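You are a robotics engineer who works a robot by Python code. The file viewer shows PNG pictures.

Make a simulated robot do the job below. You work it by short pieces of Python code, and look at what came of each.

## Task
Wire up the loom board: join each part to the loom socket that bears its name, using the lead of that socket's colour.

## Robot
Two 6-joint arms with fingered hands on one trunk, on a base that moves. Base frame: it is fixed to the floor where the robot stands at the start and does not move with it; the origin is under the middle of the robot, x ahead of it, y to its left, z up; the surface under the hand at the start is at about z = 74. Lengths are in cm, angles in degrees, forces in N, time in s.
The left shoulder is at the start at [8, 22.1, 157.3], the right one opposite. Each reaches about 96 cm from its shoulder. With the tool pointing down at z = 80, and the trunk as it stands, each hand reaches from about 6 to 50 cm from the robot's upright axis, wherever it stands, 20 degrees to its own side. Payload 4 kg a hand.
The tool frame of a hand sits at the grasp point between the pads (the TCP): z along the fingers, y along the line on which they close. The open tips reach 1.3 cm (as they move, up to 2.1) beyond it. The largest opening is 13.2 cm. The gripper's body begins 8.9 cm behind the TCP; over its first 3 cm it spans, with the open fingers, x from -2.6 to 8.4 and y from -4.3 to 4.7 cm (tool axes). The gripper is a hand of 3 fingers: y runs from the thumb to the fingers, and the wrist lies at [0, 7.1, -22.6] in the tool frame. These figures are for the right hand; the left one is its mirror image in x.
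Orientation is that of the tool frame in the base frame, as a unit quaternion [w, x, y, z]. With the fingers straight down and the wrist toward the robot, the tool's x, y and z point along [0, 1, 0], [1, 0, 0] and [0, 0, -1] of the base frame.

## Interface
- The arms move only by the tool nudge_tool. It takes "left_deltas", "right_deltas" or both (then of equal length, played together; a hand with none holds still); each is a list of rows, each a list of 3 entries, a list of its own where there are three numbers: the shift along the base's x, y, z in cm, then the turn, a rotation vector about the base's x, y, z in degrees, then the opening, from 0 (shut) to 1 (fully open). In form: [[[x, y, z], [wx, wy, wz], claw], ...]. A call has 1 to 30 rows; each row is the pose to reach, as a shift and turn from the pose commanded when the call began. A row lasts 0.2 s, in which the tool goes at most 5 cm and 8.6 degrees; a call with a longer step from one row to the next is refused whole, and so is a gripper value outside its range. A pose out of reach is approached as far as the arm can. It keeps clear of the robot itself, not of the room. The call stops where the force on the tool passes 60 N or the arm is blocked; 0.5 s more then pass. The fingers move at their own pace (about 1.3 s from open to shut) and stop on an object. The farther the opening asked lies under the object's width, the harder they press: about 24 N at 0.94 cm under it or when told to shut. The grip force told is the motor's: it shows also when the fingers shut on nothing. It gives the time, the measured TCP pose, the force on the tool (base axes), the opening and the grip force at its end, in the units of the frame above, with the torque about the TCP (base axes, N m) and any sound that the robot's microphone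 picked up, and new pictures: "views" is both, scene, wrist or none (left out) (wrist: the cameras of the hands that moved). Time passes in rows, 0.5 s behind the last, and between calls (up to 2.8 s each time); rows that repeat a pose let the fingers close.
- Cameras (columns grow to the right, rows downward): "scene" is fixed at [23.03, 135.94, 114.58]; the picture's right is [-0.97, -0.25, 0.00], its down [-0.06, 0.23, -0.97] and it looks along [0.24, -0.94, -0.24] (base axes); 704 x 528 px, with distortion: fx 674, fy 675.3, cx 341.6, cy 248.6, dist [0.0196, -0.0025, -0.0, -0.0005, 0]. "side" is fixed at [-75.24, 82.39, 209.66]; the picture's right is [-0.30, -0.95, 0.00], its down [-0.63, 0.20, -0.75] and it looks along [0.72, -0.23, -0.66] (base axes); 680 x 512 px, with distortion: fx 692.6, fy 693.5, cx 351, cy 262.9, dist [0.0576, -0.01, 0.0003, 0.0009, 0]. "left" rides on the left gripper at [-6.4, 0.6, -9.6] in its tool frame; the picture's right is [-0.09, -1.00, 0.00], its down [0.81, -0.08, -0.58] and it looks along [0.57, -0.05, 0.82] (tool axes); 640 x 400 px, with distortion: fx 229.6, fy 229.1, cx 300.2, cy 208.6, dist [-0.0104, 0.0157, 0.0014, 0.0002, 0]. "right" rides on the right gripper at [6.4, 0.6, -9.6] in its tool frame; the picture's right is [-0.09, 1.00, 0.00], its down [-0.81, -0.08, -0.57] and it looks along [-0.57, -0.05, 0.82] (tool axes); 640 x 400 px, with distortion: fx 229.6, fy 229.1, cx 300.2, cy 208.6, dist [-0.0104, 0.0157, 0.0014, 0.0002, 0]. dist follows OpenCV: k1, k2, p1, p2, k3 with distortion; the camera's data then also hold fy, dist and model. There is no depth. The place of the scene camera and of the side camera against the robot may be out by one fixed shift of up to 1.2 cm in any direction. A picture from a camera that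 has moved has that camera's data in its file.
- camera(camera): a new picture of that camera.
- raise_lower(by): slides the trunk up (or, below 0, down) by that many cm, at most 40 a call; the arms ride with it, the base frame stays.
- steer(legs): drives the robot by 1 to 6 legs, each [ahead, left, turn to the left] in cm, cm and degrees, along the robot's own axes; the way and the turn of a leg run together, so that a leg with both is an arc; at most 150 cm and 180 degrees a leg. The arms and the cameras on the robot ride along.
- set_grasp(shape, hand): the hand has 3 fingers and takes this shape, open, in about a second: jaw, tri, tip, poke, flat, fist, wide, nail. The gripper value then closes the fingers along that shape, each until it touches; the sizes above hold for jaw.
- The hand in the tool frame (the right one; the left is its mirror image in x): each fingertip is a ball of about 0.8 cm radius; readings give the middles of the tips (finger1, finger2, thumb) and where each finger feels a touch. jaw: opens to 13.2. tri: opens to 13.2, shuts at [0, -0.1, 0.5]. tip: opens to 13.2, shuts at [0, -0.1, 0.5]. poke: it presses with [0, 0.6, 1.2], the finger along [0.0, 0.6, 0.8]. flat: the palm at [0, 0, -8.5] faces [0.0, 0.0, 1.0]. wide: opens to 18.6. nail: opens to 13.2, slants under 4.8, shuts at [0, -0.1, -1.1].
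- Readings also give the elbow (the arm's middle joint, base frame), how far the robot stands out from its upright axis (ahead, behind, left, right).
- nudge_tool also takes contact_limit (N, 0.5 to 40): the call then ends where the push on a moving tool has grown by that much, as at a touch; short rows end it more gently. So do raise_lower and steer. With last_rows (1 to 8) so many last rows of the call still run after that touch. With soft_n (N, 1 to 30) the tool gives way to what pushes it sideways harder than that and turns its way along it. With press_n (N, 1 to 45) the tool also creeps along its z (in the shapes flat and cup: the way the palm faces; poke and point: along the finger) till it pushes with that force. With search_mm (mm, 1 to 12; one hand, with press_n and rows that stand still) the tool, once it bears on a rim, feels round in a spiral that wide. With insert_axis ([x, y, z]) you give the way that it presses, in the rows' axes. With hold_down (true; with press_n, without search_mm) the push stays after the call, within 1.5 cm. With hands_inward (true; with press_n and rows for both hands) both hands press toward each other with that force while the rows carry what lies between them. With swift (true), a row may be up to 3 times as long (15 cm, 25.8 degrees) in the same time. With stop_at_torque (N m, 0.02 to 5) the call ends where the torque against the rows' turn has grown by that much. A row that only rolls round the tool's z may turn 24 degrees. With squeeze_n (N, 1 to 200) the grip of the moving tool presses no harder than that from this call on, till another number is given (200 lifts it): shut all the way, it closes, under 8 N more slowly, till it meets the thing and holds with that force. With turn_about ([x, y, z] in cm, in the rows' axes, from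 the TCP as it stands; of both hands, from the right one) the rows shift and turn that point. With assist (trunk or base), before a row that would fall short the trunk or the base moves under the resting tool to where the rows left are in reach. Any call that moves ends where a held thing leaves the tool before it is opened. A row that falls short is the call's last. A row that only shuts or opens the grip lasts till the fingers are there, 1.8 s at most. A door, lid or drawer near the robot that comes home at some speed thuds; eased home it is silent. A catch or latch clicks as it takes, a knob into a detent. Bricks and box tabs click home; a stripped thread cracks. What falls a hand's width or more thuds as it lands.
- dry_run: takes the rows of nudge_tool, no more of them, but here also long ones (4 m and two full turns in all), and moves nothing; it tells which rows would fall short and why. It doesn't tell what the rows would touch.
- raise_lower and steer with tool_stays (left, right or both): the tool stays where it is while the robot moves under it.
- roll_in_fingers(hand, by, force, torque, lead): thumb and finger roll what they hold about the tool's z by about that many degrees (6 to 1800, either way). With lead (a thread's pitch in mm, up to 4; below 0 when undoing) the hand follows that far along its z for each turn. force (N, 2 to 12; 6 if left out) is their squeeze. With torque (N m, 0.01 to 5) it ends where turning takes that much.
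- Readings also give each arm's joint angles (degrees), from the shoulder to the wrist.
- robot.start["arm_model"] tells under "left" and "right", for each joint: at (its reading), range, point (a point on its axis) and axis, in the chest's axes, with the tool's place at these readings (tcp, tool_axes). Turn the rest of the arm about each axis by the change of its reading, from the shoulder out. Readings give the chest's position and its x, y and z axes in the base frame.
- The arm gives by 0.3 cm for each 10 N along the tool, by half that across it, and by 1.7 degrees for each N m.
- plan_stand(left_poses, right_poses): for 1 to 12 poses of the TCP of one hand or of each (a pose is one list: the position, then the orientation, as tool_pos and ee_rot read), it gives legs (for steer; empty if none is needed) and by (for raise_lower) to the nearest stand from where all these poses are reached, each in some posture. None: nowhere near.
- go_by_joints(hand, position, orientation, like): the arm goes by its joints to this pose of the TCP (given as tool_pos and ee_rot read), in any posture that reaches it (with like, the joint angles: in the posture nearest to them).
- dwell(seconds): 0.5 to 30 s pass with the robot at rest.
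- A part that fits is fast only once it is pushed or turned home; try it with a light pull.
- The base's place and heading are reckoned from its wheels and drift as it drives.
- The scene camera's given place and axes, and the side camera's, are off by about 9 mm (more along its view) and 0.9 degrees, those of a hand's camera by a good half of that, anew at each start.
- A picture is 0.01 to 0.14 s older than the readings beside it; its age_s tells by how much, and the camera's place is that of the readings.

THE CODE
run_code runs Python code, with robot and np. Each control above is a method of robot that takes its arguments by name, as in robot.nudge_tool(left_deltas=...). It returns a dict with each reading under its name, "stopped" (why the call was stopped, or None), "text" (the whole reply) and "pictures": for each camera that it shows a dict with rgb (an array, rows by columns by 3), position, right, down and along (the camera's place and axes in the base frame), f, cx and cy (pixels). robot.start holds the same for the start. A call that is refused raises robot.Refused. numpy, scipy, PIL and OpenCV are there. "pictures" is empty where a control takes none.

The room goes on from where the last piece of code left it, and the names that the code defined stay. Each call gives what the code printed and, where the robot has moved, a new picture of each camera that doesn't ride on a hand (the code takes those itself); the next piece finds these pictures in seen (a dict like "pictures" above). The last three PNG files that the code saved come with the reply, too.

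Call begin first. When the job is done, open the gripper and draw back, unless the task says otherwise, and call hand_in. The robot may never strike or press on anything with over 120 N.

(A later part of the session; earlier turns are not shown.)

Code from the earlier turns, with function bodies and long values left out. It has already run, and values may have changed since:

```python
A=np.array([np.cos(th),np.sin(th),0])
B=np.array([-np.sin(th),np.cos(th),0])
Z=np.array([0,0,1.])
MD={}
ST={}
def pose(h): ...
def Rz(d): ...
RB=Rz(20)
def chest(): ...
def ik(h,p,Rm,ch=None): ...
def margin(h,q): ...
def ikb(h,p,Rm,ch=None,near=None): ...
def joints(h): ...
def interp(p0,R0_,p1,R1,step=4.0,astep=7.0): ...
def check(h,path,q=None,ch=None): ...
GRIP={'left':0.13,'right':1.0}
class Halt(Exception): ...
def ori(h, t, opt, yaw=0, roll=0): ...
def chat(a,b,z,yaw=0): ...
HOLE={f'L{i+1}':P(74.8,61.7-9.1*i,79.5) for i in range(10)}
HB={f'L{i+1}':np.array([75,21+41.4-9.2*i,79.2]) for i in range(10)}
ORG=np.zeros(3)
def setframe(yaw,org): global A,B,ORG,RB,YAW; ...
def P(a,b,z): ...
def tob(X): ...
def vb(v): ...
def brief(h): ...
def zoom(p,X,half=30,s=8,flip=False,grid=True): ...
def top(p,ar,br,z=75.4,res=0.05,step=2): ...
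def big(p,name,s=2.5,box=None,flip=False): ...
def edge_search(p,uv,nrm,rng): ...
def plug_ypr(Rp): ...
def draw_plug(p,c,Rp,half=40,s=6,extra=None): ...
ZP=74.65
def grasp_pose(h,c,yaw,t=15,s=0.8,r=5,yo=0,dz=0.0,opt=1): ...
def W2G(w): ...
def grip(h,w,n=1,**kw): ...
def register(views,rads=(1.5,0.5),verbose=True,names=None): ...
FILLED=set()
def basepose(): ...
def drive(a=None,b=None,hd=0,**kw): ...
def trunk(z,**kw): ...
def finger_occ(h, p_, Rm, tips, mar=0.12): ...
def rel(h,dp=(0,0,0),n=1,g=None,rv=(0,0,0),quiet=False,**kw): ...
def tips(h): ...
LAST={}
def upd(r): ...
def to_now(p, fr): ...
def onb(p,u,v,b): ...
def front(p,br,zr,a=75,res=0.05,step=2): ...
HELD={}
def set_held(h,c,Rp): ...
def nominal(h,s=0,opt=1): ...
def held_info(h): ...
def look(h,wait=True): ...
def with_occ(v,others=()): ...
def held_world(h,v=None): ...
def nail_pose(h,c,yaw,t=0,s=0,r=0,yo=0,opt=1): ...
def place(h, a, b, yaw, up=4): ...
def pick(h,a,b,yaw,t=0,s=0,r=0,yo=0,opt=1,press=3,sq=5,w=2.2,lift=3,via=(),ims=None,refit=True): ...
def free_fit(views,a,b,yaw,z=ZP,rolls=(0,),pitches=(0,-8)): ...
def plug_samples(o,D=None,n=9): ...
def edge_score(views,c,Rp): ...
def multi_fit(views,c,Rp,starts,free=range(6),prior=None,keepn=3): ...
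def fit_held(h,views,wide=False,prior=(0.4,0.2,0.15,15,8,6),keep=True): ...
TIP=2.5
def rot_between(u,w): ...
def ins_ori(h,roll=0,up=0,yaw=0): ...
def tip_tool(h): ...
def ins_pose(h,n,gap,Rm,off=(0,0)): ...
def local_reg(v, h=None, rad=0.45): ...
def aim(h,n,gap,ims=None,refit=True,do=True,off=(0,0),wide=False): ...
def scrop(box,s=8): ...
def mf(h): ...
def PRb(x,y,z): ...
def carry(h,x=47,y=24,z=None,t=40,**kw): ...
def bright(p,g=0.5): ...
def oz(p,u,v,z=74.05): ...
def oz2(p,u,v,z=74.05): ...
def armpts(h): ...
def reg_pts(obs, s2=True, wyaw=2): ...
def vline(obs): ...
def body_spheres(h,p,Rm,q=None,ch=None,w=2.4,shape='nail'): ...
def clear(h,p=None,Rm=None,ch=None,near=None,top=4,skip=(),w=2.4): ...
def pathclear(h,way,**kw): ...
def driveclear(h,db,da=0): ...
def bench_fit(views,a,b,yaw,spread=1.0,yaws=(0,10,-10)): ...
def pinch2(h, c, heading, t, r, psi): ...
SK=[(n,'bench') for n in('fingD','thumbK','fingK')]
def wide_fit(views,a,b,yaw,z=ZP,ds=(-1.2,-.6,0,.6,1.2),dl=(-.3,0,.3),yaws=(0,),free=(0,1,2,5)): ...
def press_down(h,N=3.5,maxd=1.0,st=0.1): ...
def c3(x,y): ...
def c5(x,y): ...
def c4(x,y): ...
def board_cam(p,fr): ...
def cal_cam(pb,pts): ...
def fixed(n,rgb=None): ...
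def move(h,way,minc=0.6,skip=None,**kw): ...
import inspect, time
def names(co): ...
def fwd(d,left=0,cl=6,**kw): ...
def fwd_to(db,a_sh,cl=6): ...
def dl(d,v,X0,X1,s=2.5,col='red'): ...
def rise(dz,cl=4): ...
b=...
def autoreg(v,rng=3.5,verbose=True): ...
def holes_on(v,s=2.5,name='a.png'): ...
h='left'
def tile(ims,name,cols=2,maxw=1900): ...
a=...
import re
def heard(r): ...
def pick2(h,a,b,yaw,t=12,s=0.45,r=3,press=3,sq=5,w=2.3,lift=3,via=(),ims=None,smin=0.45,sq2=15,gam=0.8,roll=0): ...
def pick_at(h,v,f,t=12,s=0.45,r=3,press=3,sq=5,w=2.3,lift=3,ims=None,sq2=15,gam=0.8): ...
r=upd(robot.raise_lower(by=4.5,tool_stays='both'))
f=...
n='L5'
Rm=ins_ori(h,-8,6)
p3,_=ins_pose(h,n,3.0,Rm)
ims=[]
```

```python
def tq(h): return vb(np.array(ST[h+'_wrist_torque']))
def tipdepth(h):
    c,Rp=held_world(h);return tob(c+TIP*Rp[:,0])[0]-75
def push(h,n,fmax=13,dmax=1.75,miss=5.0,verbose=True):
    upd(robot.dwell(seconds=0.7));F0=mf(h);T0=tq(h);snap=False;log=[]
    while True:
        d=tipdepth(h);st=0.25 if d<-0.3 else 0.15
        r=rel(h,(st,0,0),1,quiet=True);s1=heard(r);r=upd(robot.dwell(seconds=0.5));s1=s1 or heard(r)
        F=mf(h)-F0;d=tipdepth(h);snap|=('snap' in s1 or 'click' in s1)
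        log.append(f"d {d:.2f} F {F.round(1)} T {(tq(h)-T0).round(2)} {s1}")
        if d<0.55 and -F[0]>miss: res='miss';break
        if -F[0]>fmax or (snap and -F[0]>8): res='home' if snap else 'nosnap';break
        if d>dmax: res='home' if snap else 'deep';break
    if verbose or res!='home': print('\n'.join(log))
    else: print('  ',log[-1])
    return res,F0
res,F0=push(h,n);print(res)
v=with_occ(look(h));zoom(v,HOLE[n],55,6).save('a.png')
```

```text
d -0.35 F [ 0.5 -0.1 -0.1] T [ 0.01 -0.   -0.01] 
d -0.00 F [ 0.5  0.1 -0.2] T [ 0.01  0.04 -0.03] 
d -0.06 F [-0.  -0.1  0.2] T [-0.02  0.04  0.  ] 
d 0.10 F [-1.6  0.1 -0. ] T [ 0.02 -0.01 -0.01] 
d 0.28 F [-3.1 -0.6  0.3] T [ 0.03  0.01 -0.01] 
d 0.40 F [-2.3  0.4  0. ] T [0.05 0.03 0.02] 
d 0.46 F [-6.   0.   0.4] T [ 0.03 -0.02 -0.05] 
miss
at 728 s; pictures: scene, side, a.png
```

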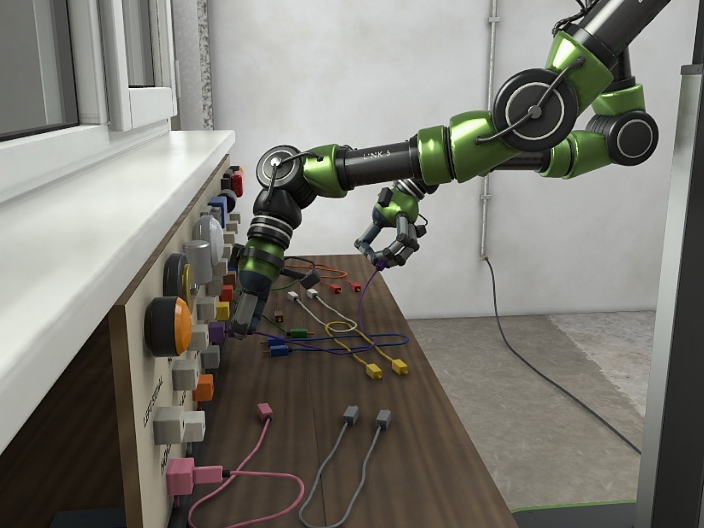

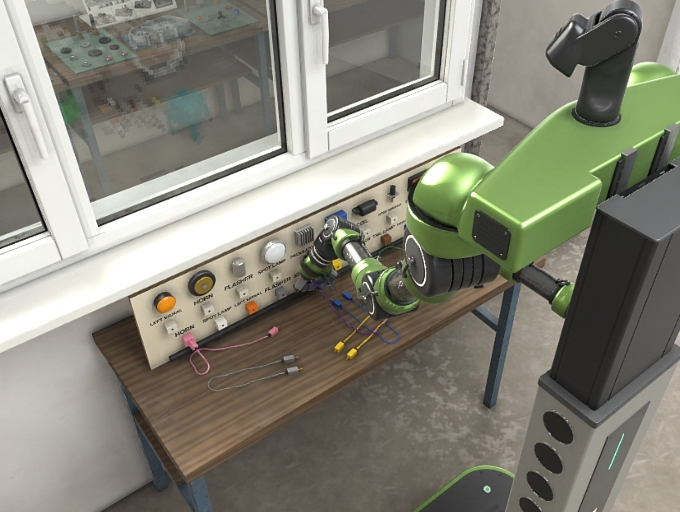

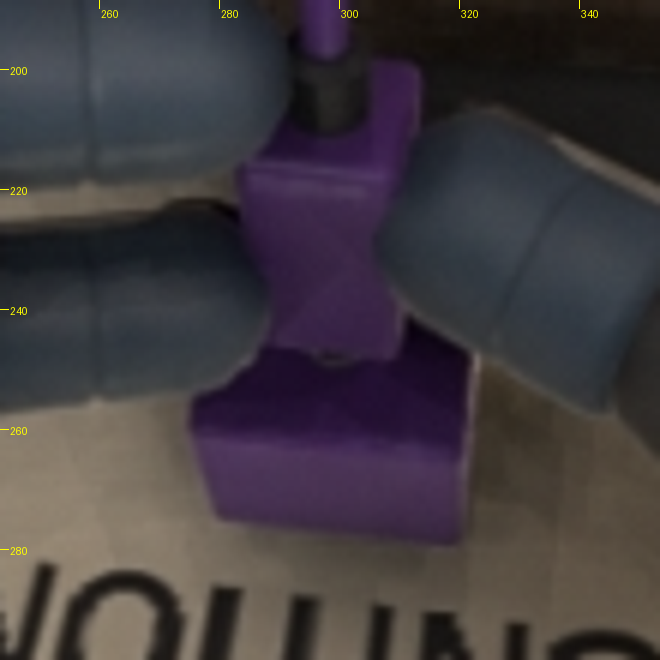

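```python
def push(h,n,fmax=14,dmax=1.75,miss=6.0,verbose=True,F0=None):
    upd(robot.dwell(seconds=0.7));F0=mf(h) if F0 is None else F0;T0=tq(h);snap=False;log=[]
    while True:
        d=tipdepth(h);st=0.25 if d<-0.3 else 0.15
        r=rel(h,(st,0,0),1,quiet=True);s1=heard(r);r=upd(robot.dwell(seconds=0.5));s1=s1 or heard(r)
        F=mf(h)-F0;d=tipdepth(h);snap|=('snap' in s1 or 'click' in s1)
        log.append(f"d {d:.2f} F {F.round(1)} T {(tq(h)-T0).round(2)} {s1}")
        if d<0.3 and -F[0]>miss: res='miss';break
        if -F[0]>fmax or (snap and -F[0]>8): res='home' if snap else 'nosnap';break
        if d>dmax: res='home' if snap else 'deep';break
    if verbose or res!='home': print('\n'.join(log))
    else: print('  ',log[-1])
    return res,F0
res,F0=push(h,n,F0=F0);print(res)
v=with_occ(look(h));zoom(v,HOLE[n],55,6).save('a.png')
```

```text
d 0.61 F [-7.   0.2  1. ] T [-0.02 -0.03  0.01] 
d 0.64 F [-8.  -0.6  1.7] T [-0.01 -0.07 -0.01] 
d 0.78 F [-10.4   0.2   2.4] T [-0.01 -0.06  0.03] 
d 0.85 F [-12.5  -0.9   2.8] T [ 0.04 -0.11 -0.01] 
d 1.03 F [-8.2  0.6  2.4] T [-0.03 -0.04  0.02] heard: snap
home
at 735 s; pictures: scene, side, a.png
```

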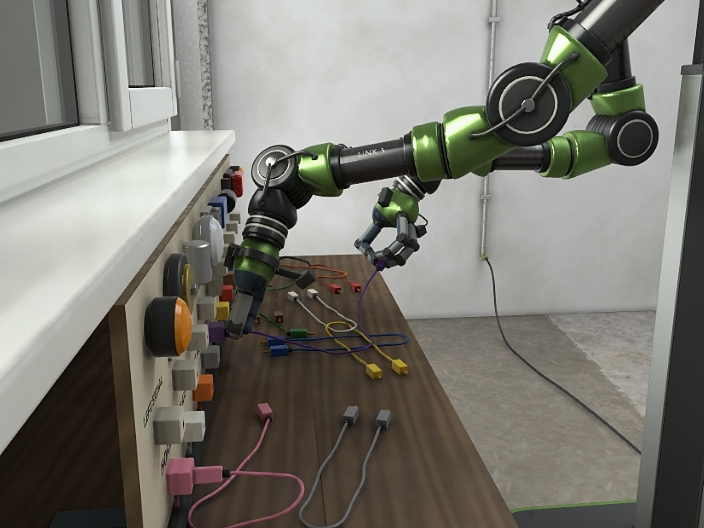

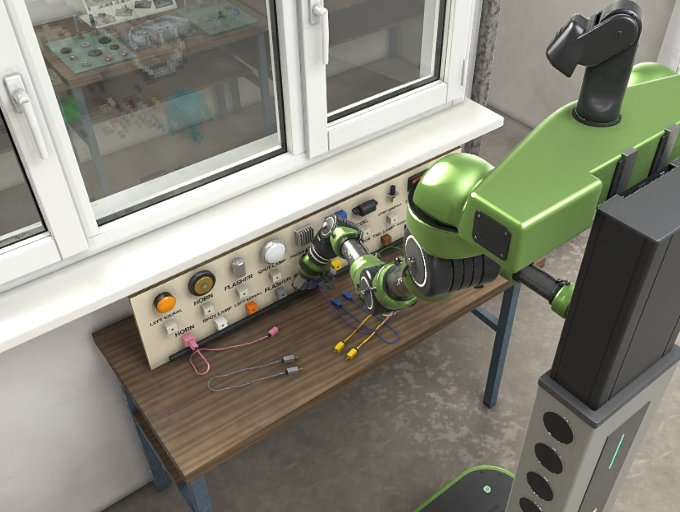

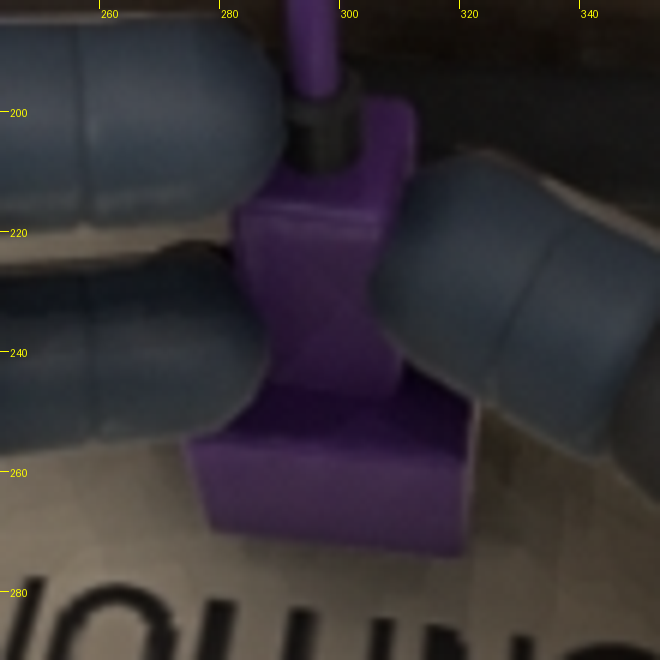

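```python
def finish(h,n,F0,seat=12,pull=2.5,ret=True):
    for i in range(3):
        if -(mf(h)-F0)[0]>seat: break
        rel(h,(0.12,0,0),1,quiet=True);upd(robot.dwell(seconds=0.5))
    d1=tipdepth(h);F1=mf(h)-F0
    for i in range(10):
        F=mf(h)-F0
        if F[0]>pull: break
        rel(h,(-0.15 if F[0]<-3 else -0.1,0,0),1,quiet=True);r=upd(robot.dwell(seconds=0.5))
    d2=tipdepth(h);F2=mf(h)-F0
    print(f'  seat d {d1:.2f} F {F1.round(1)}; pull d {d2:.2f} F {F2.round(1)}')
    if F2[0]<pull: raise Halt('no hold felt')
    rel(h,(0.12,0,0),1,quiet=True)
    grip(h,2.4);HELD.pop(h);FILLED.add(n)
    if ret:
        rel(h,(-0.7,0,1.5),2,quiet=True,contact_limit=4);rel(h,(-1.5,0,1.5),2,quiet=True,contact_limit=4);rel(h,(-4,0,1.5),2,quiet=True)
finish(h,n,F0)
v=look(h);tile([zoom(v,HOLE[n],50,6),scrop((190,300,270,370),8)],'a.png')
```

```text
seat d 1.07 F [-12.6   0.2   3.6]; pull d 1.09 F [4.9 0.8 1.5]
at 749 s; pictures: scene, side, a.png
```

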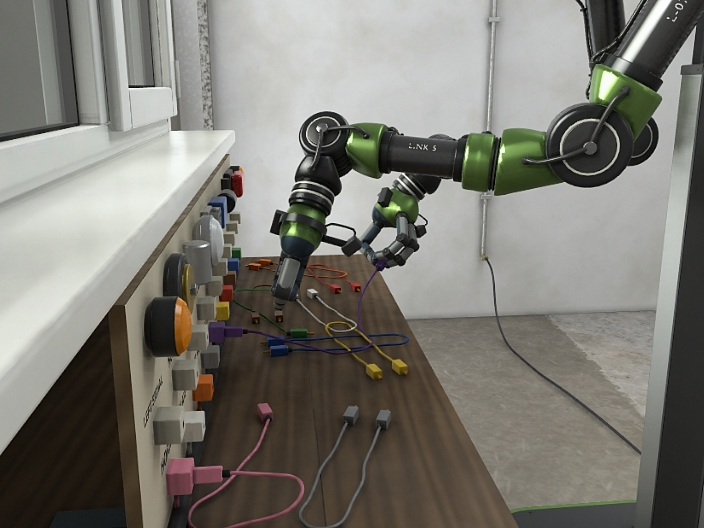

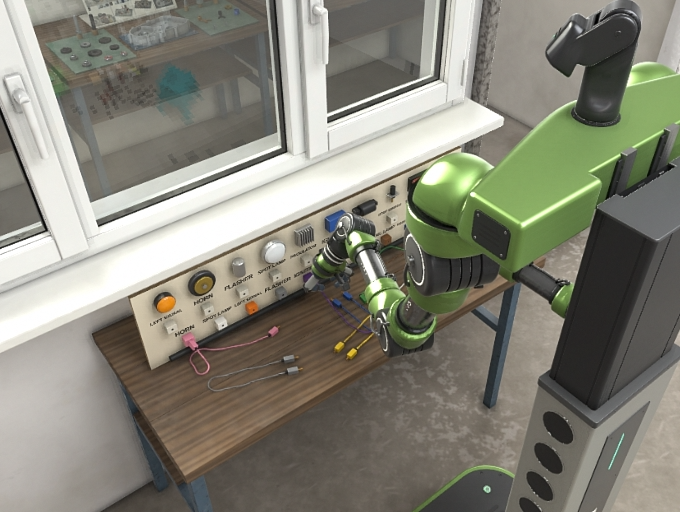

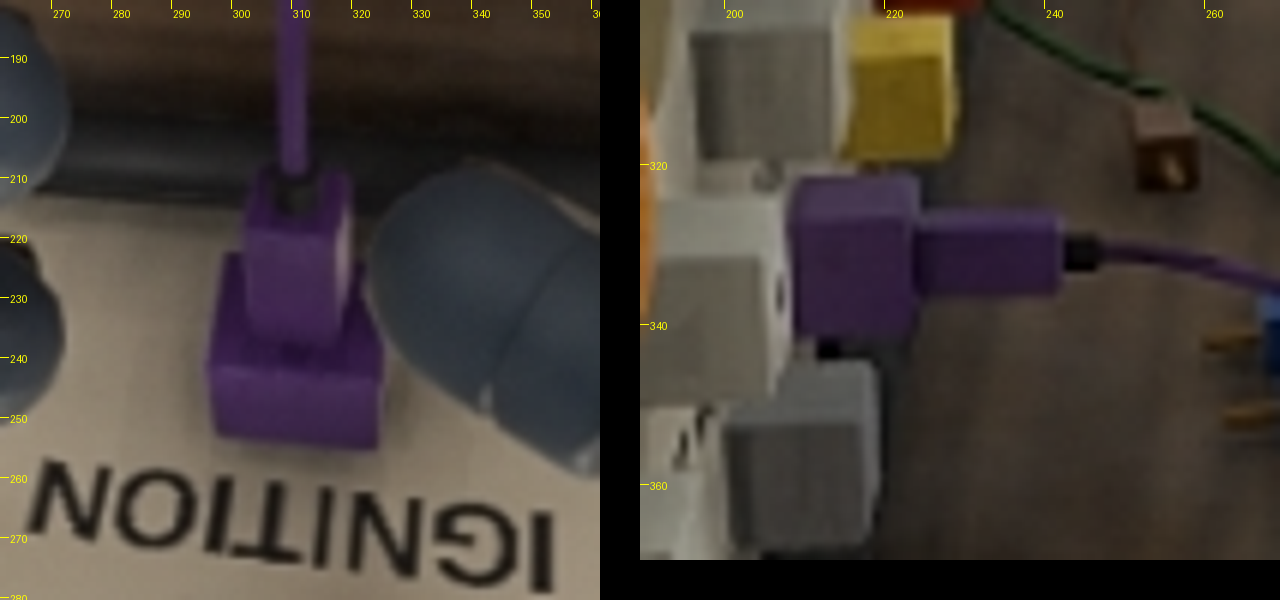

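```python
move(h,[(P(62,32,88),None),(P(56,46,86),ori(h,17,1,-60)),(P(55.5,48,83),ori(h,17,1,-110))],step=3,quiet=True)
brief(h)
v=with_occ(look(h));f=bench_fit([v],54.8,45.5,-110,spread=2);print(tob(f['c']),f['yaw'],f['s'])
a,b,_=tob(f['c']);ims=[]
try: f=pick2(h,a,b,f['yaw'],t=17,s=0.45,r=3,ims=ims)
finally: tile(ims+[big(v,None,1)],'a.png',3)
```

```text
Traceback (most recent call last):
  File "code125", line 1, in <module>
    move(h,[(P(62,32,88),None),(P(56,46,86),ori(h,17,1,-60)),(P(55.5,48,83),ori(h,17,1,-110))],step=3,quiet=True)
    ~~~~^^^^^^^^^^^^^^^^^^^^^^^^^^^^^^^^^^^^^^^^^^^^^^^^^^^^^^^^^^^^^^^^^^^^^^^^^^^^^^^^^^^^^^^^^^^^^^^^^^^^^^^^^
  File "code69", line 17, in move
    return _move0(h,w2,**kw)
  File "code7", line 70, in move
    if (m<minm or j>45) and not force: raise Halt(f'path bad: margin {m} jump {j} q {q}')
                                       ^^^^^^^^^^^^^^^^^^^^^^^^^^^^^^^^^^^^^^^^^^^^^^^^^^
Halt: path bad: margin -4.6 jump 351.7 q [ 22.26   7.07   0.    91.3   38.12 -77.84 141.83]
at 749 s; pictures: none, as the robot has not moved
```

```python
print(MD['left']['rng'])
def chain_margin(h,poses,ch,astep=20):
    # best continuous posture along the poses
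    best=-99,None
    path=[poses[0]]
    for p0,p1 in zip(poses[:-1],poses[1:]): path+=interp(*p0,*p1,step=10,astep=astep)
    for q in ik(h,*poses[0],ch):
        if margin(h,q)<0 or abs(q[0])>100 or q[5]>0: continue
        m,j,_=check(h,path,q,ch)
        if j>70: continue
        if m>best[0]: best=m,q
    return best
def turn_way(h,a,b,yaw,n,t=17,lift=7,sgn=None):
    gp,gR=nail_pose(h,P(a,b,ZP),yaw,t,0.45,3);W=[(gp,gR),(gp+3*Z,gR)]
    hb=HB[n];k=max(1,int(np.ceil(abs(yaw)/60)))
    for i in range(k+1):
        u=i/k;W.append((P(min(a,62)*(1-u)+62*u,b*(1-u)+hb[1]*u,(74+lift)*(1-u)+(hb[2]+2)*u),ori(h,t,1,yaw*(1-u))))
    W+=[(P(73.4,hb[1],hb[2]-0.6),ori(h,20,1,0))]
    return W
def stands(h,poses,As=(4,8,12),Bs=None,Zs=(135,140,145,150),top=4):
    bm=np.mean([tob(p)[1] for p,_ in poses]);s=22 if h=='left' else -22
    Bs=Bs if Bs is not None else np.round(bm-s+np.arange(-30,31,7.5))
    out=[]
    for a in As:
        for b in Bs:
            for z in Zs:
                m,q=chain_margin(h,poses,chat(a,b,z))
                if m>0: out.append((float(m),a,float(b),z))
    out.sort(reverse=True);return out[:top] if top else out
t0=time.time()
print('L',stands('left',turn_way('left',54.8,45.5,-110,'L4'),top=8))
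print('R',stands('right',turn_way('right',58.5,44,-110,'L4'),top=8));print(time.time()-t0)
```

```text
[[-107.  107.]
 [ -66.  124.]
 [   0.    0.]
 [   2.  147.]
 [-164.  164.]
 [-115.  115.]
 [-172.  172.]]
L []
R []
0.7836484909057617
at 749 s; pictures: none, as the robot has not moved
```

```python
for hh,(a,b),bb in (('left',(54.8,45.5),55),('right',(58.5,44),62)):
    ch=chat(8,bb,143);q=None
    for p,Rm in turn_way(hh,a,b,-110,'L4'):
        s=[x for x in ik(hh,p,Rm,ch) if x[5]<0 and abs(x[0])<100]
        print(hh,tob(p).round(1),[(x.round(0),round(margin(hh,x))) for x in s])
```

```text
left [54.7 45.7 74.1] [(array([ -33.,    9.,    0.,   69.,    8.,  -38., -165.]), 7)]
left [54.7 45.7 77.1] [(array([ -33.,    8.,    0.,   76.,    7.,  -44., -164.]), 8)]
left [54.8 45.5 81. ] [(array([ -33.,    5.,    0.,   85.,    5.,  -48., -163.]), 9)]
left [58.4 40.2 81.1] [(array([-47.,  17.,   0.,  70., -40., -69., -83.]), 46)]
left [62.  34.8 81.2] []
left [73.4 34.8 78.6] []
right [58.7 44.1 74.1] [(array([ -10.,   28.,    0.,   41.,    6., -109.,   36.]), 6)]
right [58.7 44.1 77.1] [(array([ -10.,   25.,    0.,   52.,    7., -116.,   37.]), -1)]
right [58.5 44.  81. ] [(array([  -9.,   24.,    0.,   59.,    8., -125.,   37.]), -10)]
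right [60.2 39.4 81.1] [(array([ -11.,   15.,    0.,   72.,  -32., -118.,  -25.]), -3)]
right [62.  34.8 81.2] [(array([ -3.,   3.,   0.,  89., -42., -80., -77.]), 35)]
right [73.4 34.8 78.6] [(array([ -3.,  21.,   0.,  59., -45., -69., -68.]), 45)]
at 749 s; pictures: none, as the robot has not moved
```

```python
move('left',[(P(60,32,90),None),(P(54,50,92),ori('left',20,1,0))],step=3,quiet=True)
move('right',[(P(52,9,92),ori('right',45,1,30,12)),(P(52,10,96),ori('right',48,1,0,12))],step=1.5)
drive(4.5,35,0)
move('right',(P(50,22,98),None),step=1.5,quiet=True)
drive(4.5,53,0)
print(tob(pose('right')[0]));tips('right')
vl=with_occ(look('left'));autoreg(vl);print(basepose())
holes_on(vl,2)
```

```text
right t 754.5 pos [51.79  9.81 95.96] F [-0.03 -0.41  0.3 ] w 0.23 gf 8.2 q [-37.4, -12.7, 0.0, 125.6, -50.2, -97.8, -42.7] stopped None
base [ 4.8 34.5  0.7] None
base [ 4.4 52.2  0.7] None
[49.8  39.96 98.14]
   tips [[1.19, 1.32, -1.07], [-1.16, 0.36, -1.27], [-0.03, -0.93, -1.14]] touch [[0.89, 0.78, -1.0], None, [0.31, -0.37, -1.13]] w 0.23 gf 8.3
coarse 0.084 1.5 [-1.1 -0.9  0. ]
register: too few holes 1
(np.float64(4.764353069210648), np.float64(54.90200615917424), np.float64(-0.7626762482430962))
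at 761 s; pictures: scene, side, a.png
```

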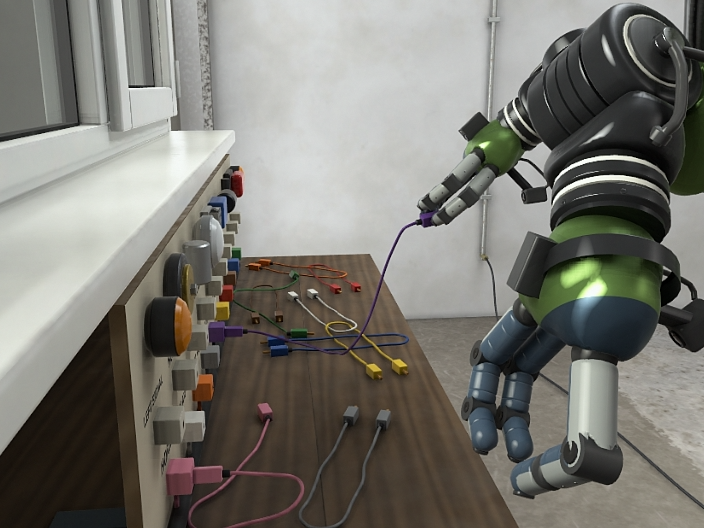

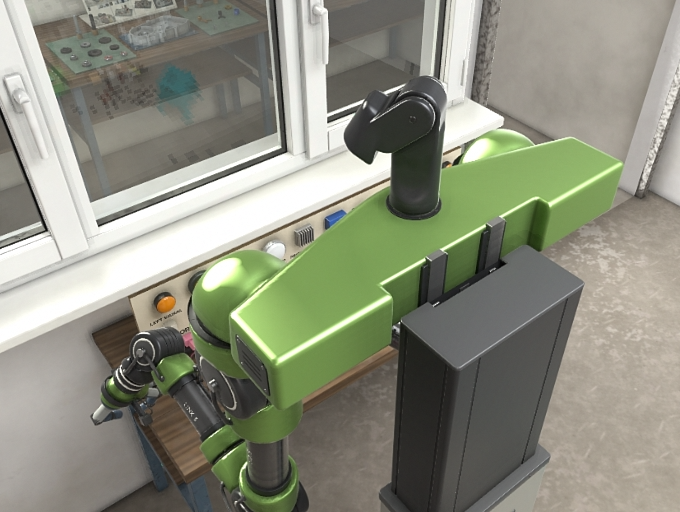

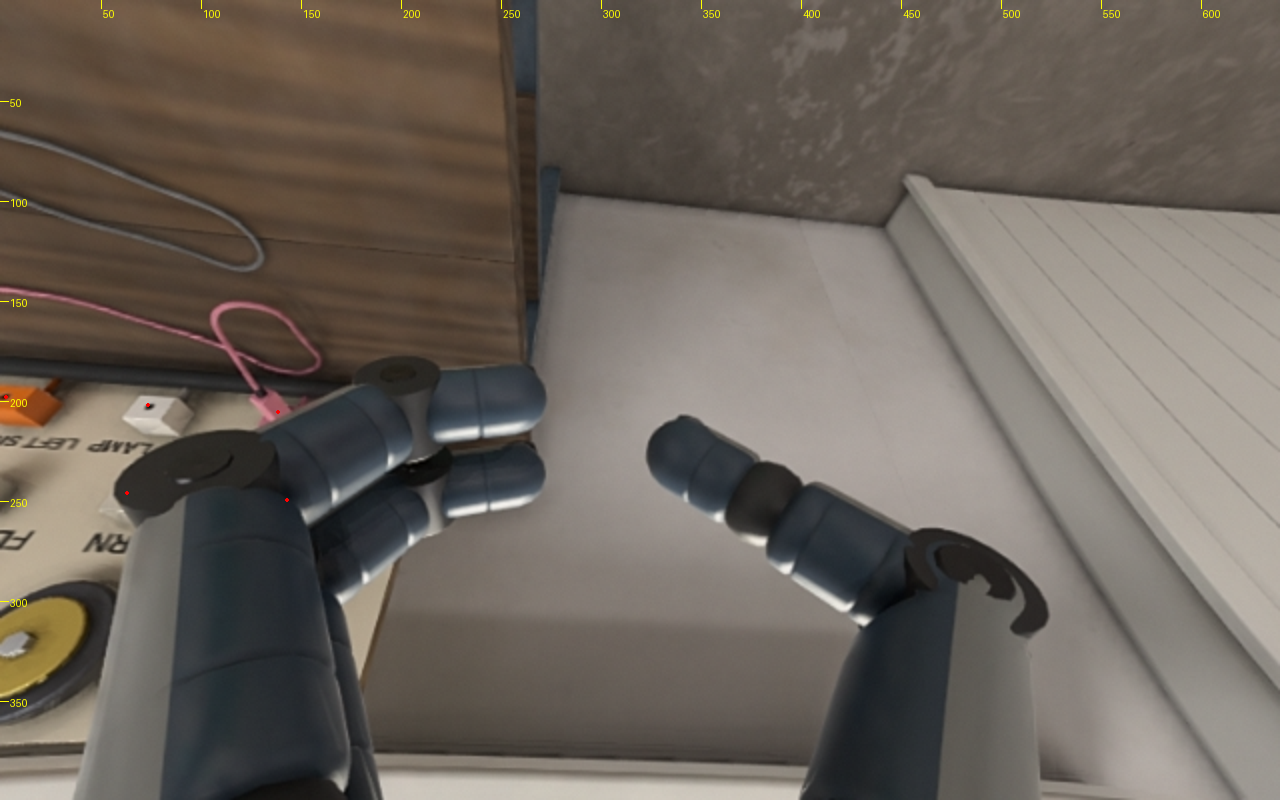

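```python
_autoreg=autoreg
def autoreg(v,rng=3.5,verbose=True):
    y0,o0=YAW,ORG.copy()
    try: k=_autoreg(v,rng,verbose)
    except Exception as ex: print('autoreg',ex);k=None
    if not k or k<3: setframe(y0,o0);print('  frame kept');return None
    return k
piv=P(75,86,0);setframe(YAW-1.5,piv+Rz(-1.5)@(ORG-piv)+1.1*A+0.9*B)
move('left',(P(52,62,92),ori('left',20,1,-20)),step=3,quiet=True)
vl=with_occ(look('left'));autoreg(vl);print(basepose(),tob(pose('right')[0]))
tile([holes_on(vl,1.5,None),top(vl,(45,76),(22,72),74.6,0.053,4)],'a.png')
```

```text
coarse 0.21 0 [ 0.1 -0.9  0. ]
register: n 3 med px 0.08 inl 3 dyaw 0.29 shift [-0.11  0.12  0.02] ORGz -0.01
(np.float64(4.53938620906178), np.float64(53.285825792938574), np.float64(0.4489104935870678)) [49.85 40.85 98.12]
at 763 s; pictures: scene, side, a.png
```

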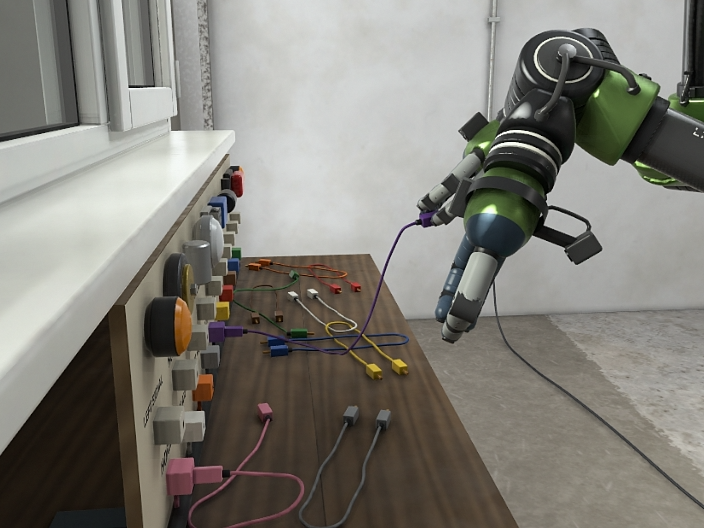

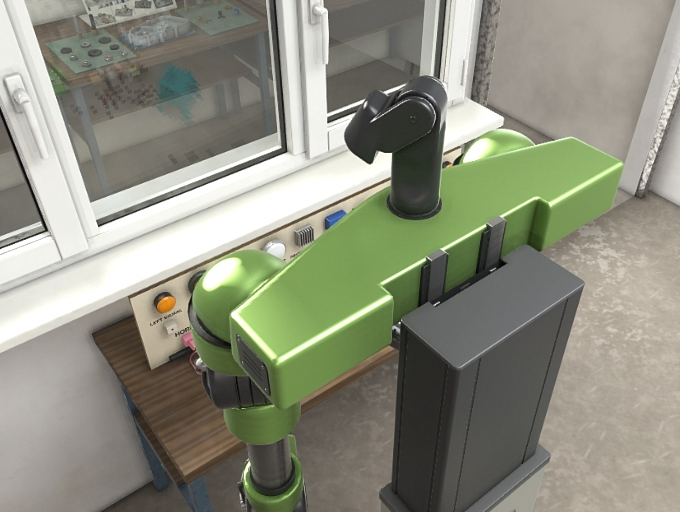

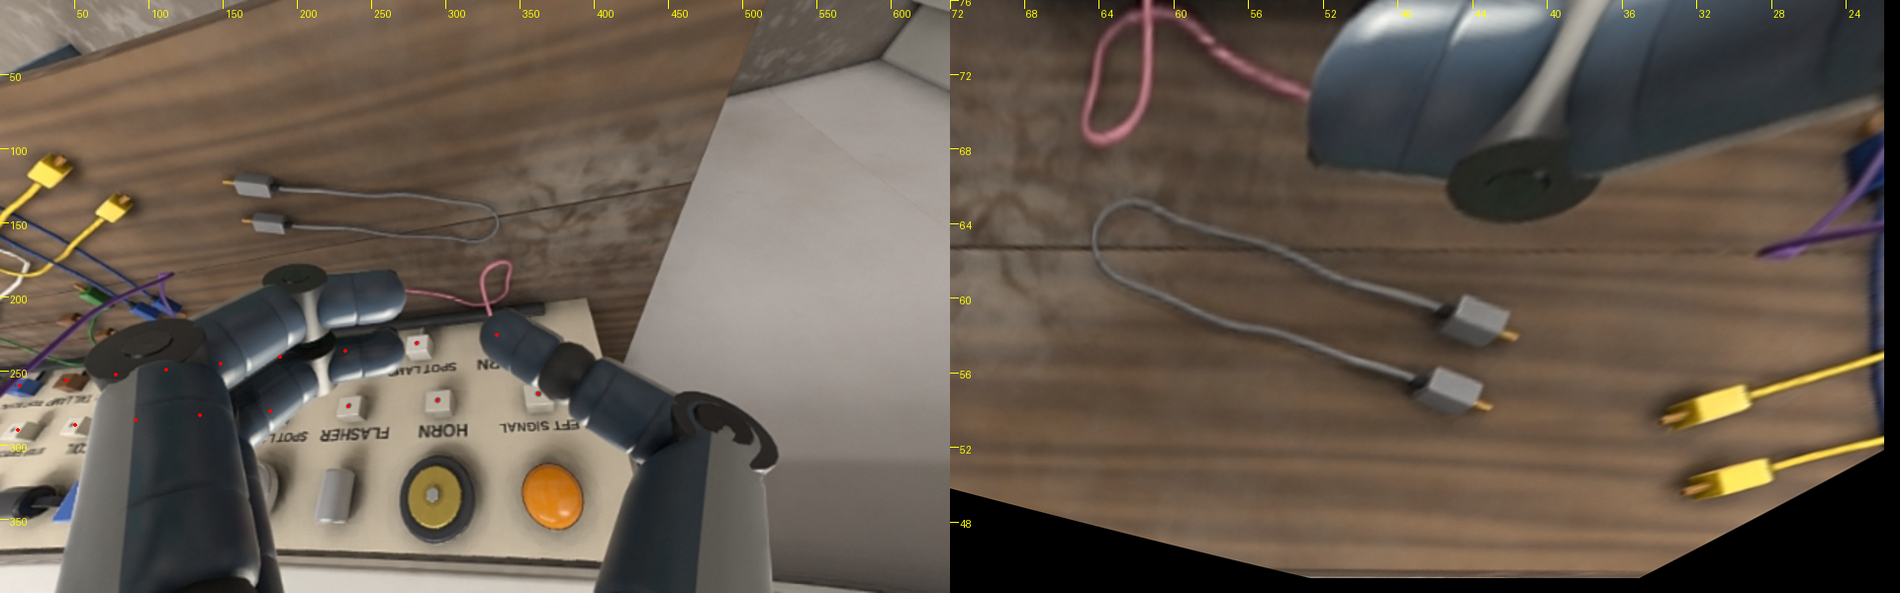

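```python
move('left',(P(52,72,92),None),step=3,quiet=True)
h='right';p,Rm=pinch2(h,P(51.5,38,ZP),-25,42,13,8)
print(ikb(h,p,Rm,None,joints(h)),clear(h,p,Rm,skip=SK))
move(h,[(p+12*Z,Rm),(p+1.5*Z,Rm)],step=1.5)
r=move(h,(p-0.2*Z,Rm),step=0.2,contact_limit=2,minc=0.2)
grip(h,2.3);rel(h,(0,0,3),3,quiet=True)
v=look(h);big(v,'a.png',2)
move(h,(P(47,22,92),ori(h,20,1,0)),step=3,quiet=True)
```

```text
closed F,T in plug axes [-0.25  1.22  0.26] [ 0.25 -1.22  0.62] open [-0.13  2.04  0.45] [ 0.13 -2.04  0.43]
(array([-30.07,  -4.26,   0.  ,  84.08, -43.24, -95.44,  -4.35]), np.float64(19.56127673468299)) [(('cam', 'bench'), 3.1), (('prox', 'bench'), 4.5), (('palm', 'bench'), 5.8), (('neck', 'bench'), 10.3)]
right t 768.5 pos [52.55 37.48 76.19] F [-0.54 -0.03 -0.5 ] w 0.23 gf 8.2 q [-30.1, -5.8, 0.0, 88.7, -43.1, -97.4, -6.4] stopped None
STOPPED stopped in row 9 (right hand): the force on the tool changed by as much as was asked; the commanded pose now lies on the row's line, as far along as the tool got
right t 770.9 pos [52.55 37.48 74.88] F [ 0.03 -0.85  0.9 ] w 0.24 gf 10.2 q [-30.2, -5.4, 0.0, 86.1, -42.9, -95.9, -5.0] stopped stopped in row 9 (right hand): the force on the tool changed by as much as was asked; the commanded pose now lies on the row's line, as far along as the tool got
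at 777 s; pictures: scene, side, a.png
```

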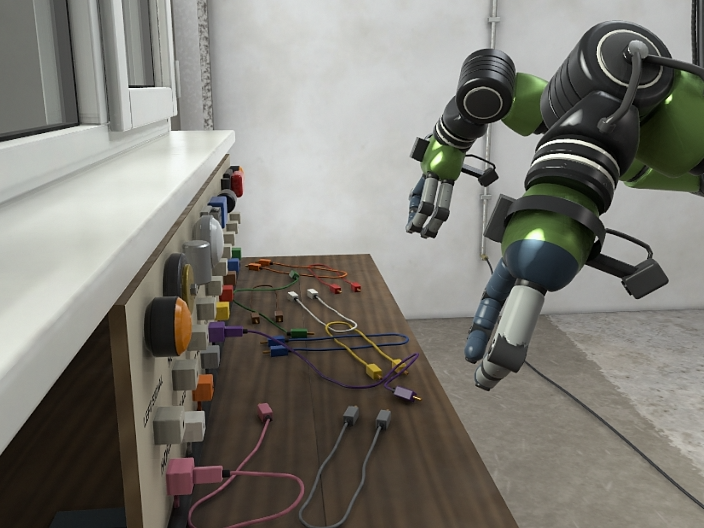

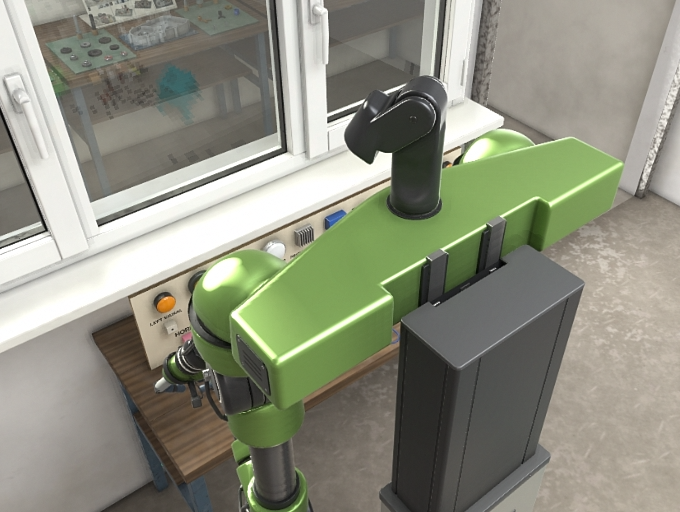

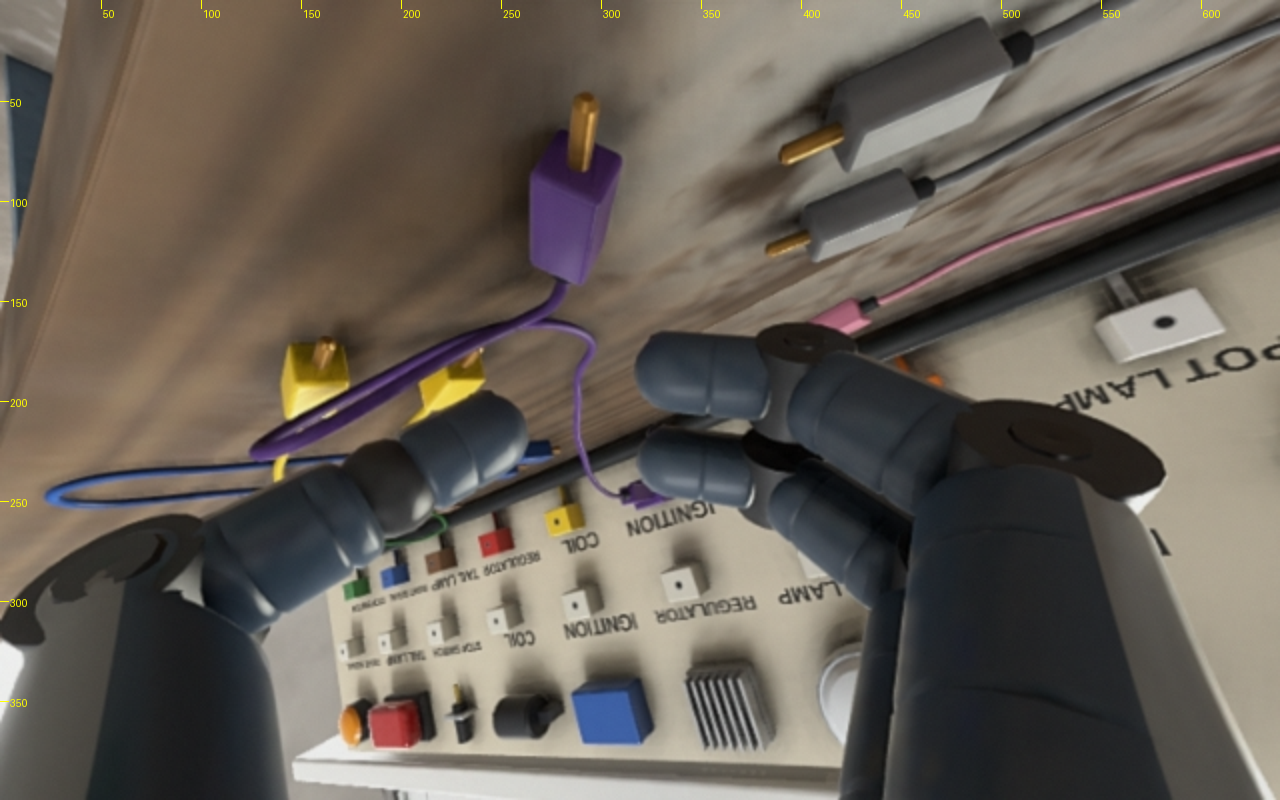

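```python
h='left'
gp,gR=nail_pose(h,P(54.9,45,ZP),-110,17,0.45,3)
print(ikb(h,gp,gR,None,joints(h)),clear(h,gp,gR,skip=SK))
via=[(P(54,56,88),ori(h,17,1,-70))]
ims=[]
try: f=pick2(h,54.9,45.0,-110,t=17,s=0.45,r=3,ims=ims,via=via)
finally:
    if ims: tile(ims,'a.png',3)
```

```text
(array([ -29.28,   12.16,    0.  ,   70.35,   10.74,  -43.34, -169.89]), np.float64(2.111485465626714)) [(('prox', 'bench'), 5.2), (('cam', 'bench'), 5.9), (('palm', 'bench'), 7.9), (('plate', 'bench'), 11.9)]
  bench fit [55.28 45.52 74.65] -111.7 s 0.535
Traceback (most recent call last):
  File "code119", line 11, in pick2
    return pick_at(h,v,f,t,s,r,press,sq,w,lift,ims,sq2,gam)
  File "code119", line 15, in pick_at
    r_=move(h,[(gp+1.8*Z,gR),(gp+0.9*Z,gR),(gp+0.6*Z,gR),(gp+0.45*Z,gR),(gp+0.3*Z,gR),(gp+0.15*Z,gR),(gp+0.0*Z,gR)],step=1,quiet=True,contact_limit=4,minc=0.2)
  File "code69", line 17, in move
    return _move0(h,w2,**kw)
  File "code7", line 70, in move
    if (m<minm or j>45) and not force: raise Halt(f'path bad: margin {m} jump {j} q {q}')
                                       ^^^^^^^^^^^^^^^^^^^^^^^^^^^^^^^^^^^^^^^^^^^^^^^^^^
Halt: path bad: margin -1.4 jump 2.6 q [ -28.49   12.35    0.     70.23   12.95  -43.88 -173.39]
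at 781 s; pictures: scene, side, a.png
```

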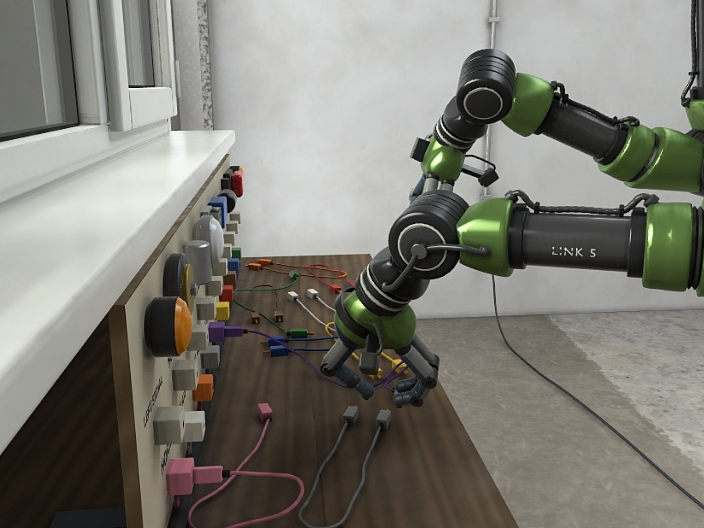

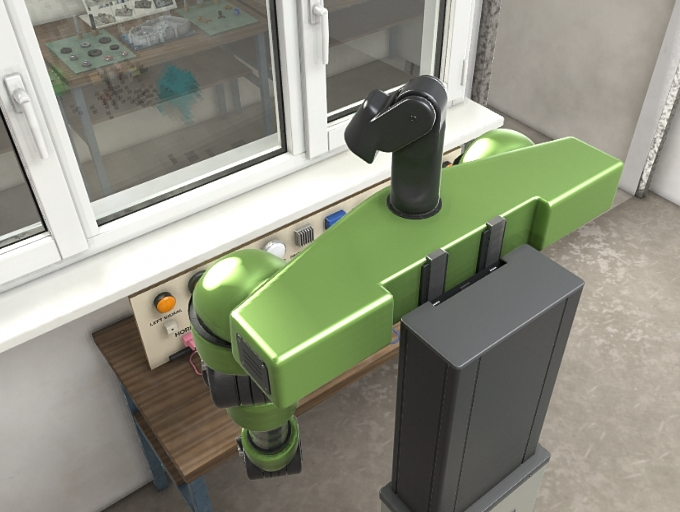

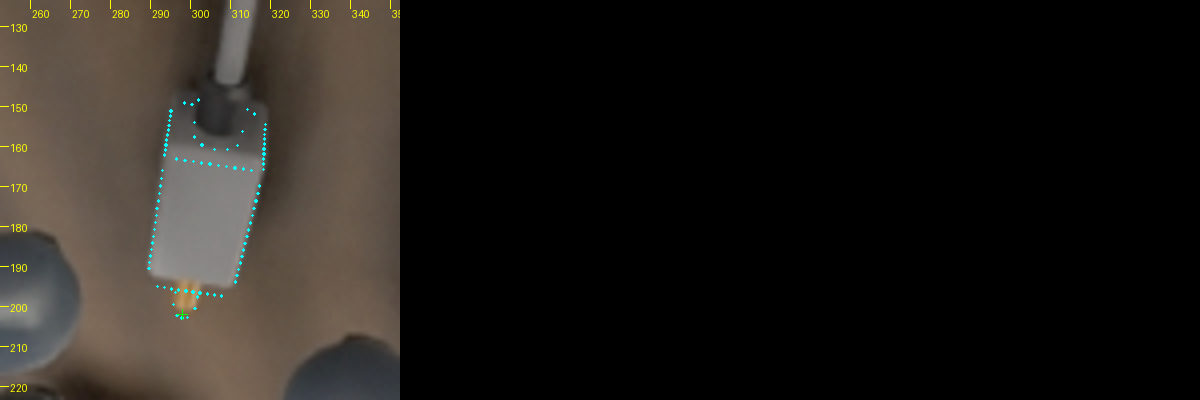

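```python
def bench_fit(views,a,b,yaw,spread=1.0,yaws=(0,10,-10)):
    st=[(da*spread,db*spread,0,0,0,dy) for da,db in((0,0),(.35,0),(-.35,0),(0,.3),(0,-.3),(.7,0),(-.7,0),(0,.6),(0,-.6)) for dy in yaws]
    f=multi_fit(views,P(a,b,ZP),RB@Rz(yaw),st,free=(0,1,5))[0]
    f2=multi_fit(views,f['c'],f['R'],[(d,0,0,0,0,0) for d in (-.6,-.4,-.2,0,.2,.4,.6)],free=(0,1,5))[0]
    if f2['s']>f['s']: f=f2
    f['yaw']=plug_ypr(f['R'])[0];return f
def pick_at(h,v,f,t=17,s=0.45,r=3,press=3,sq=5,w=2.3,lift=3,ims=None,sq2=15,gam=0.8,dy=0):
    c=f['c'];yaw=f['yaw']+dy;gp,gR=nail_pose(h,c,yaw,t,s,r)
    d=gp-v['tp'];p0=pose(h)[0];gp=p0+np.array([d[0],d[1],0])+Z*(gp[2]-p0[2])
    r_=move(h,[(gp+1.8*Z,gR),(gp+0.9*Z,gR),(gp+0.6*Z,gR),(gp+0.45*Z,gR),(gp+0.3*Z,gR),(gp+0.15*Z,gR),(gp+0.0*Z,gR)],step=1,quiet=True,contact_limit=4,minc=0.2)
    z0=tob(pose(h)[0])[2]
    if z0>tob(gp)[2]+0.35: raise Halt(f'touch too early, {z0-tob(gp)[2]:.2f} high')
    grip(h,w,4,press_n=press);z1=tob(pose(h)[0])[2]
    grip(h,0,3,squeeze_n=sq,press_n=press);print('  z plan %.2f'%tob(gp)[2],z0.round(2),z1.round(2),tob(pose(h)[0])[2].round(2),'w',ST[h+'_width'])
    v=look(h,False);HELD[h]=(v['tR'].T@(c-v['tp']),v['tR'].T@RB@Rz(yaw));print('  expect',held_info(h))
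    rel(h,(0,0,1.6),2,quiet=True);grip(h,0,3,squeeze_n=sq2)
    if lift>1.6: rel(h,(0,0,lift-1.6),int(np.ceil((lift-1.6)/0.8)),quiet=True)
    tips(h)
    v=with_occ(bright(look(h),gam));f=fit_held(h,[v],wide=True)
    if ims is not None: ims.append(draw_plug(v,f['c'],f['R'],50,4))
    return f
v=with_occ(bright(look(h),0.8));f=bench_fit([v],55.28,45.52,-111.7);print(tob(f['c']),f['yaw'],f['s'])
ims=[draw_plug(v,f['c'],f['R'],50,4)]
try:
    if f['s']>0.6: f=pick_at(h,v,f,ims=ims,dy=5)
finally: tile(ims,'a.png',2)
```

```text
[55.35 45.72 74.65] -111.34348967591085 0.843
  z plan 74.08 74.09 74.12 74.05 w 0.97
  expect c_tool [ 0.06 -0.19 -0.62] yaw 0.0 pin-up -17.0 roll 3.0 tip_tool [ 2.45 -0.19  0.11]
   tips [[-1.18, 1.13, -1.11], [1.19, 1.03, -1.06], [-0.01, -1.15, -1.34]] touch [[-0.94, 0.58, -0.93], [0.95, 0.58, -0.51], [0.0, -0.51, -1.14]] w 0.77 gf 10.9
  (2nd c_tool [ 0.15 -0.21 -0.62] yaw 9.9 pin-up -21.4 roll 23.3 tip_tool [ 2.44 -0.61  0.3 ] s 0.501
  held c_tool [ 0.14 -0.21 -0.63] yaw 10.0 pin-up -21.4 roll 23.5 tip_tool [ 2.43 -0.61  0.28] s 0.503
at 789 s; pictures: scene, side, a.png
```

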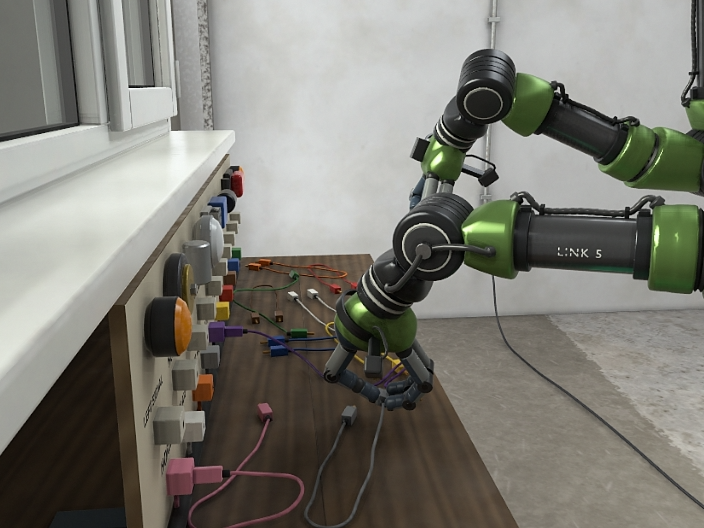

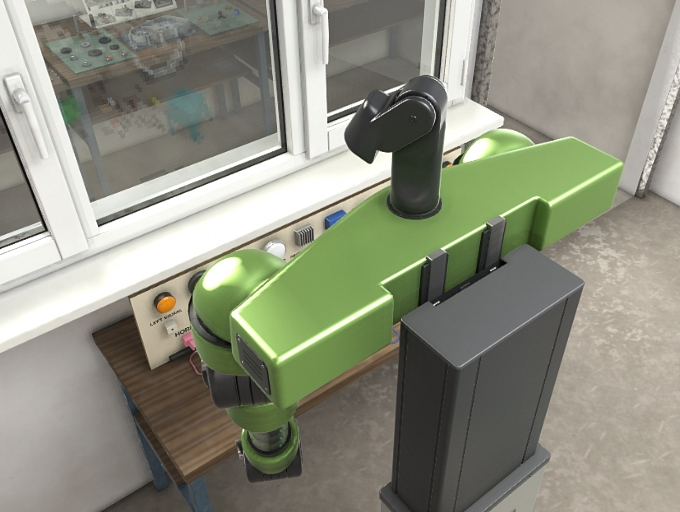

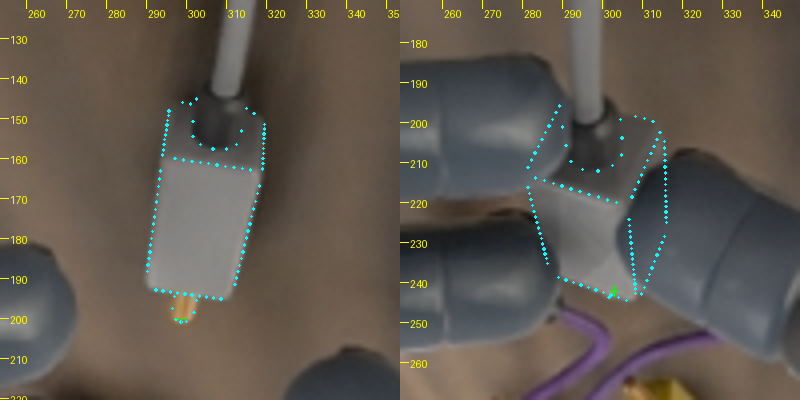

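```python
def finger_gap(h,n,Rm):
    p,_=ins_pose(h,n,-1.2,Rm);out=[]
    for tp_ in ST[h+'_fingertips']:
        X=vb(p+Rm@np.array(tp_)-HOLE[n]);d=np.linalg.norm(np.maximum(0,np.maximum(np.array([0,-1.3,-1.1])-X,X-np.array([2,1.3,1.1]))))-0.8
        out.append((round(d,2),X.round(2)))
    return min(out,key=lambda x:x[0])
n='L4'
for roll in (-20,-10,0,10):
    Rm=ins_ori(h,roll,0);print(roll,finger_gap(h,n,Rm))
Rm=ins_ori(h,0,0)
for ba,bb,tz in [(4.5,53,140),(10,45,135),(10,35,140),(10,25,142)]:
    ch=chat(ba,bb,tz);p,_=ins_pose(h,n,-1.2,Rm);q,m=ikb(h,p,Rm,ch);print(ba,bb,tz,q,m, clear(h,p,Rm,ch,q,skip=SK) if q is not None else '')
```

```text
-20 (np.float64(-0.1), array([-0.69, -1.01,  1.2 ]))
-10 (np.float64(-0.11), array([-0.69, -1.2 ,  1.01]))
0 (np.float64(-0.11), array([-0.69, -1.36,  0.79]))
10 (np.float64(-0.09), array([-0.69, -1.47,  0.54]))
4.5 53 140 None -99 
10 45 135 [-38.95  40.24   0.    39.99 -44.44 -87.38 -47.23] 25.99256920447897 [(('fingD', 'socks'), 0.4), (('thumbK', 'socks'), 0.5), (('plate', 'parts'), 0.9), (('palm', 'parts'), 1.3)]
10 35 140 [-30.75  28.85   0.    51.13 -45.31 -81.5  -52.8 ] 33.50415234975843 [(('fingD', 'socks'), 0.4), (('thumbK', 'socks'), 0.5), (('plate', 'parts'), 0.9), (('palm', 'parts'), 1.3)]
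10 25 142 [-20.89  20.76   0.    60.47 -45.35 -75.44 -60.68] 39.561439620927686 [(('fingD', 'socks'), 0.4), (('thumbK', 'socks'), 0.5), (('plate', 'parts'), 0.9), (('palm', 'parts'), 1.3)]
at 789 s; pictures: none, as the robot has not moved
```

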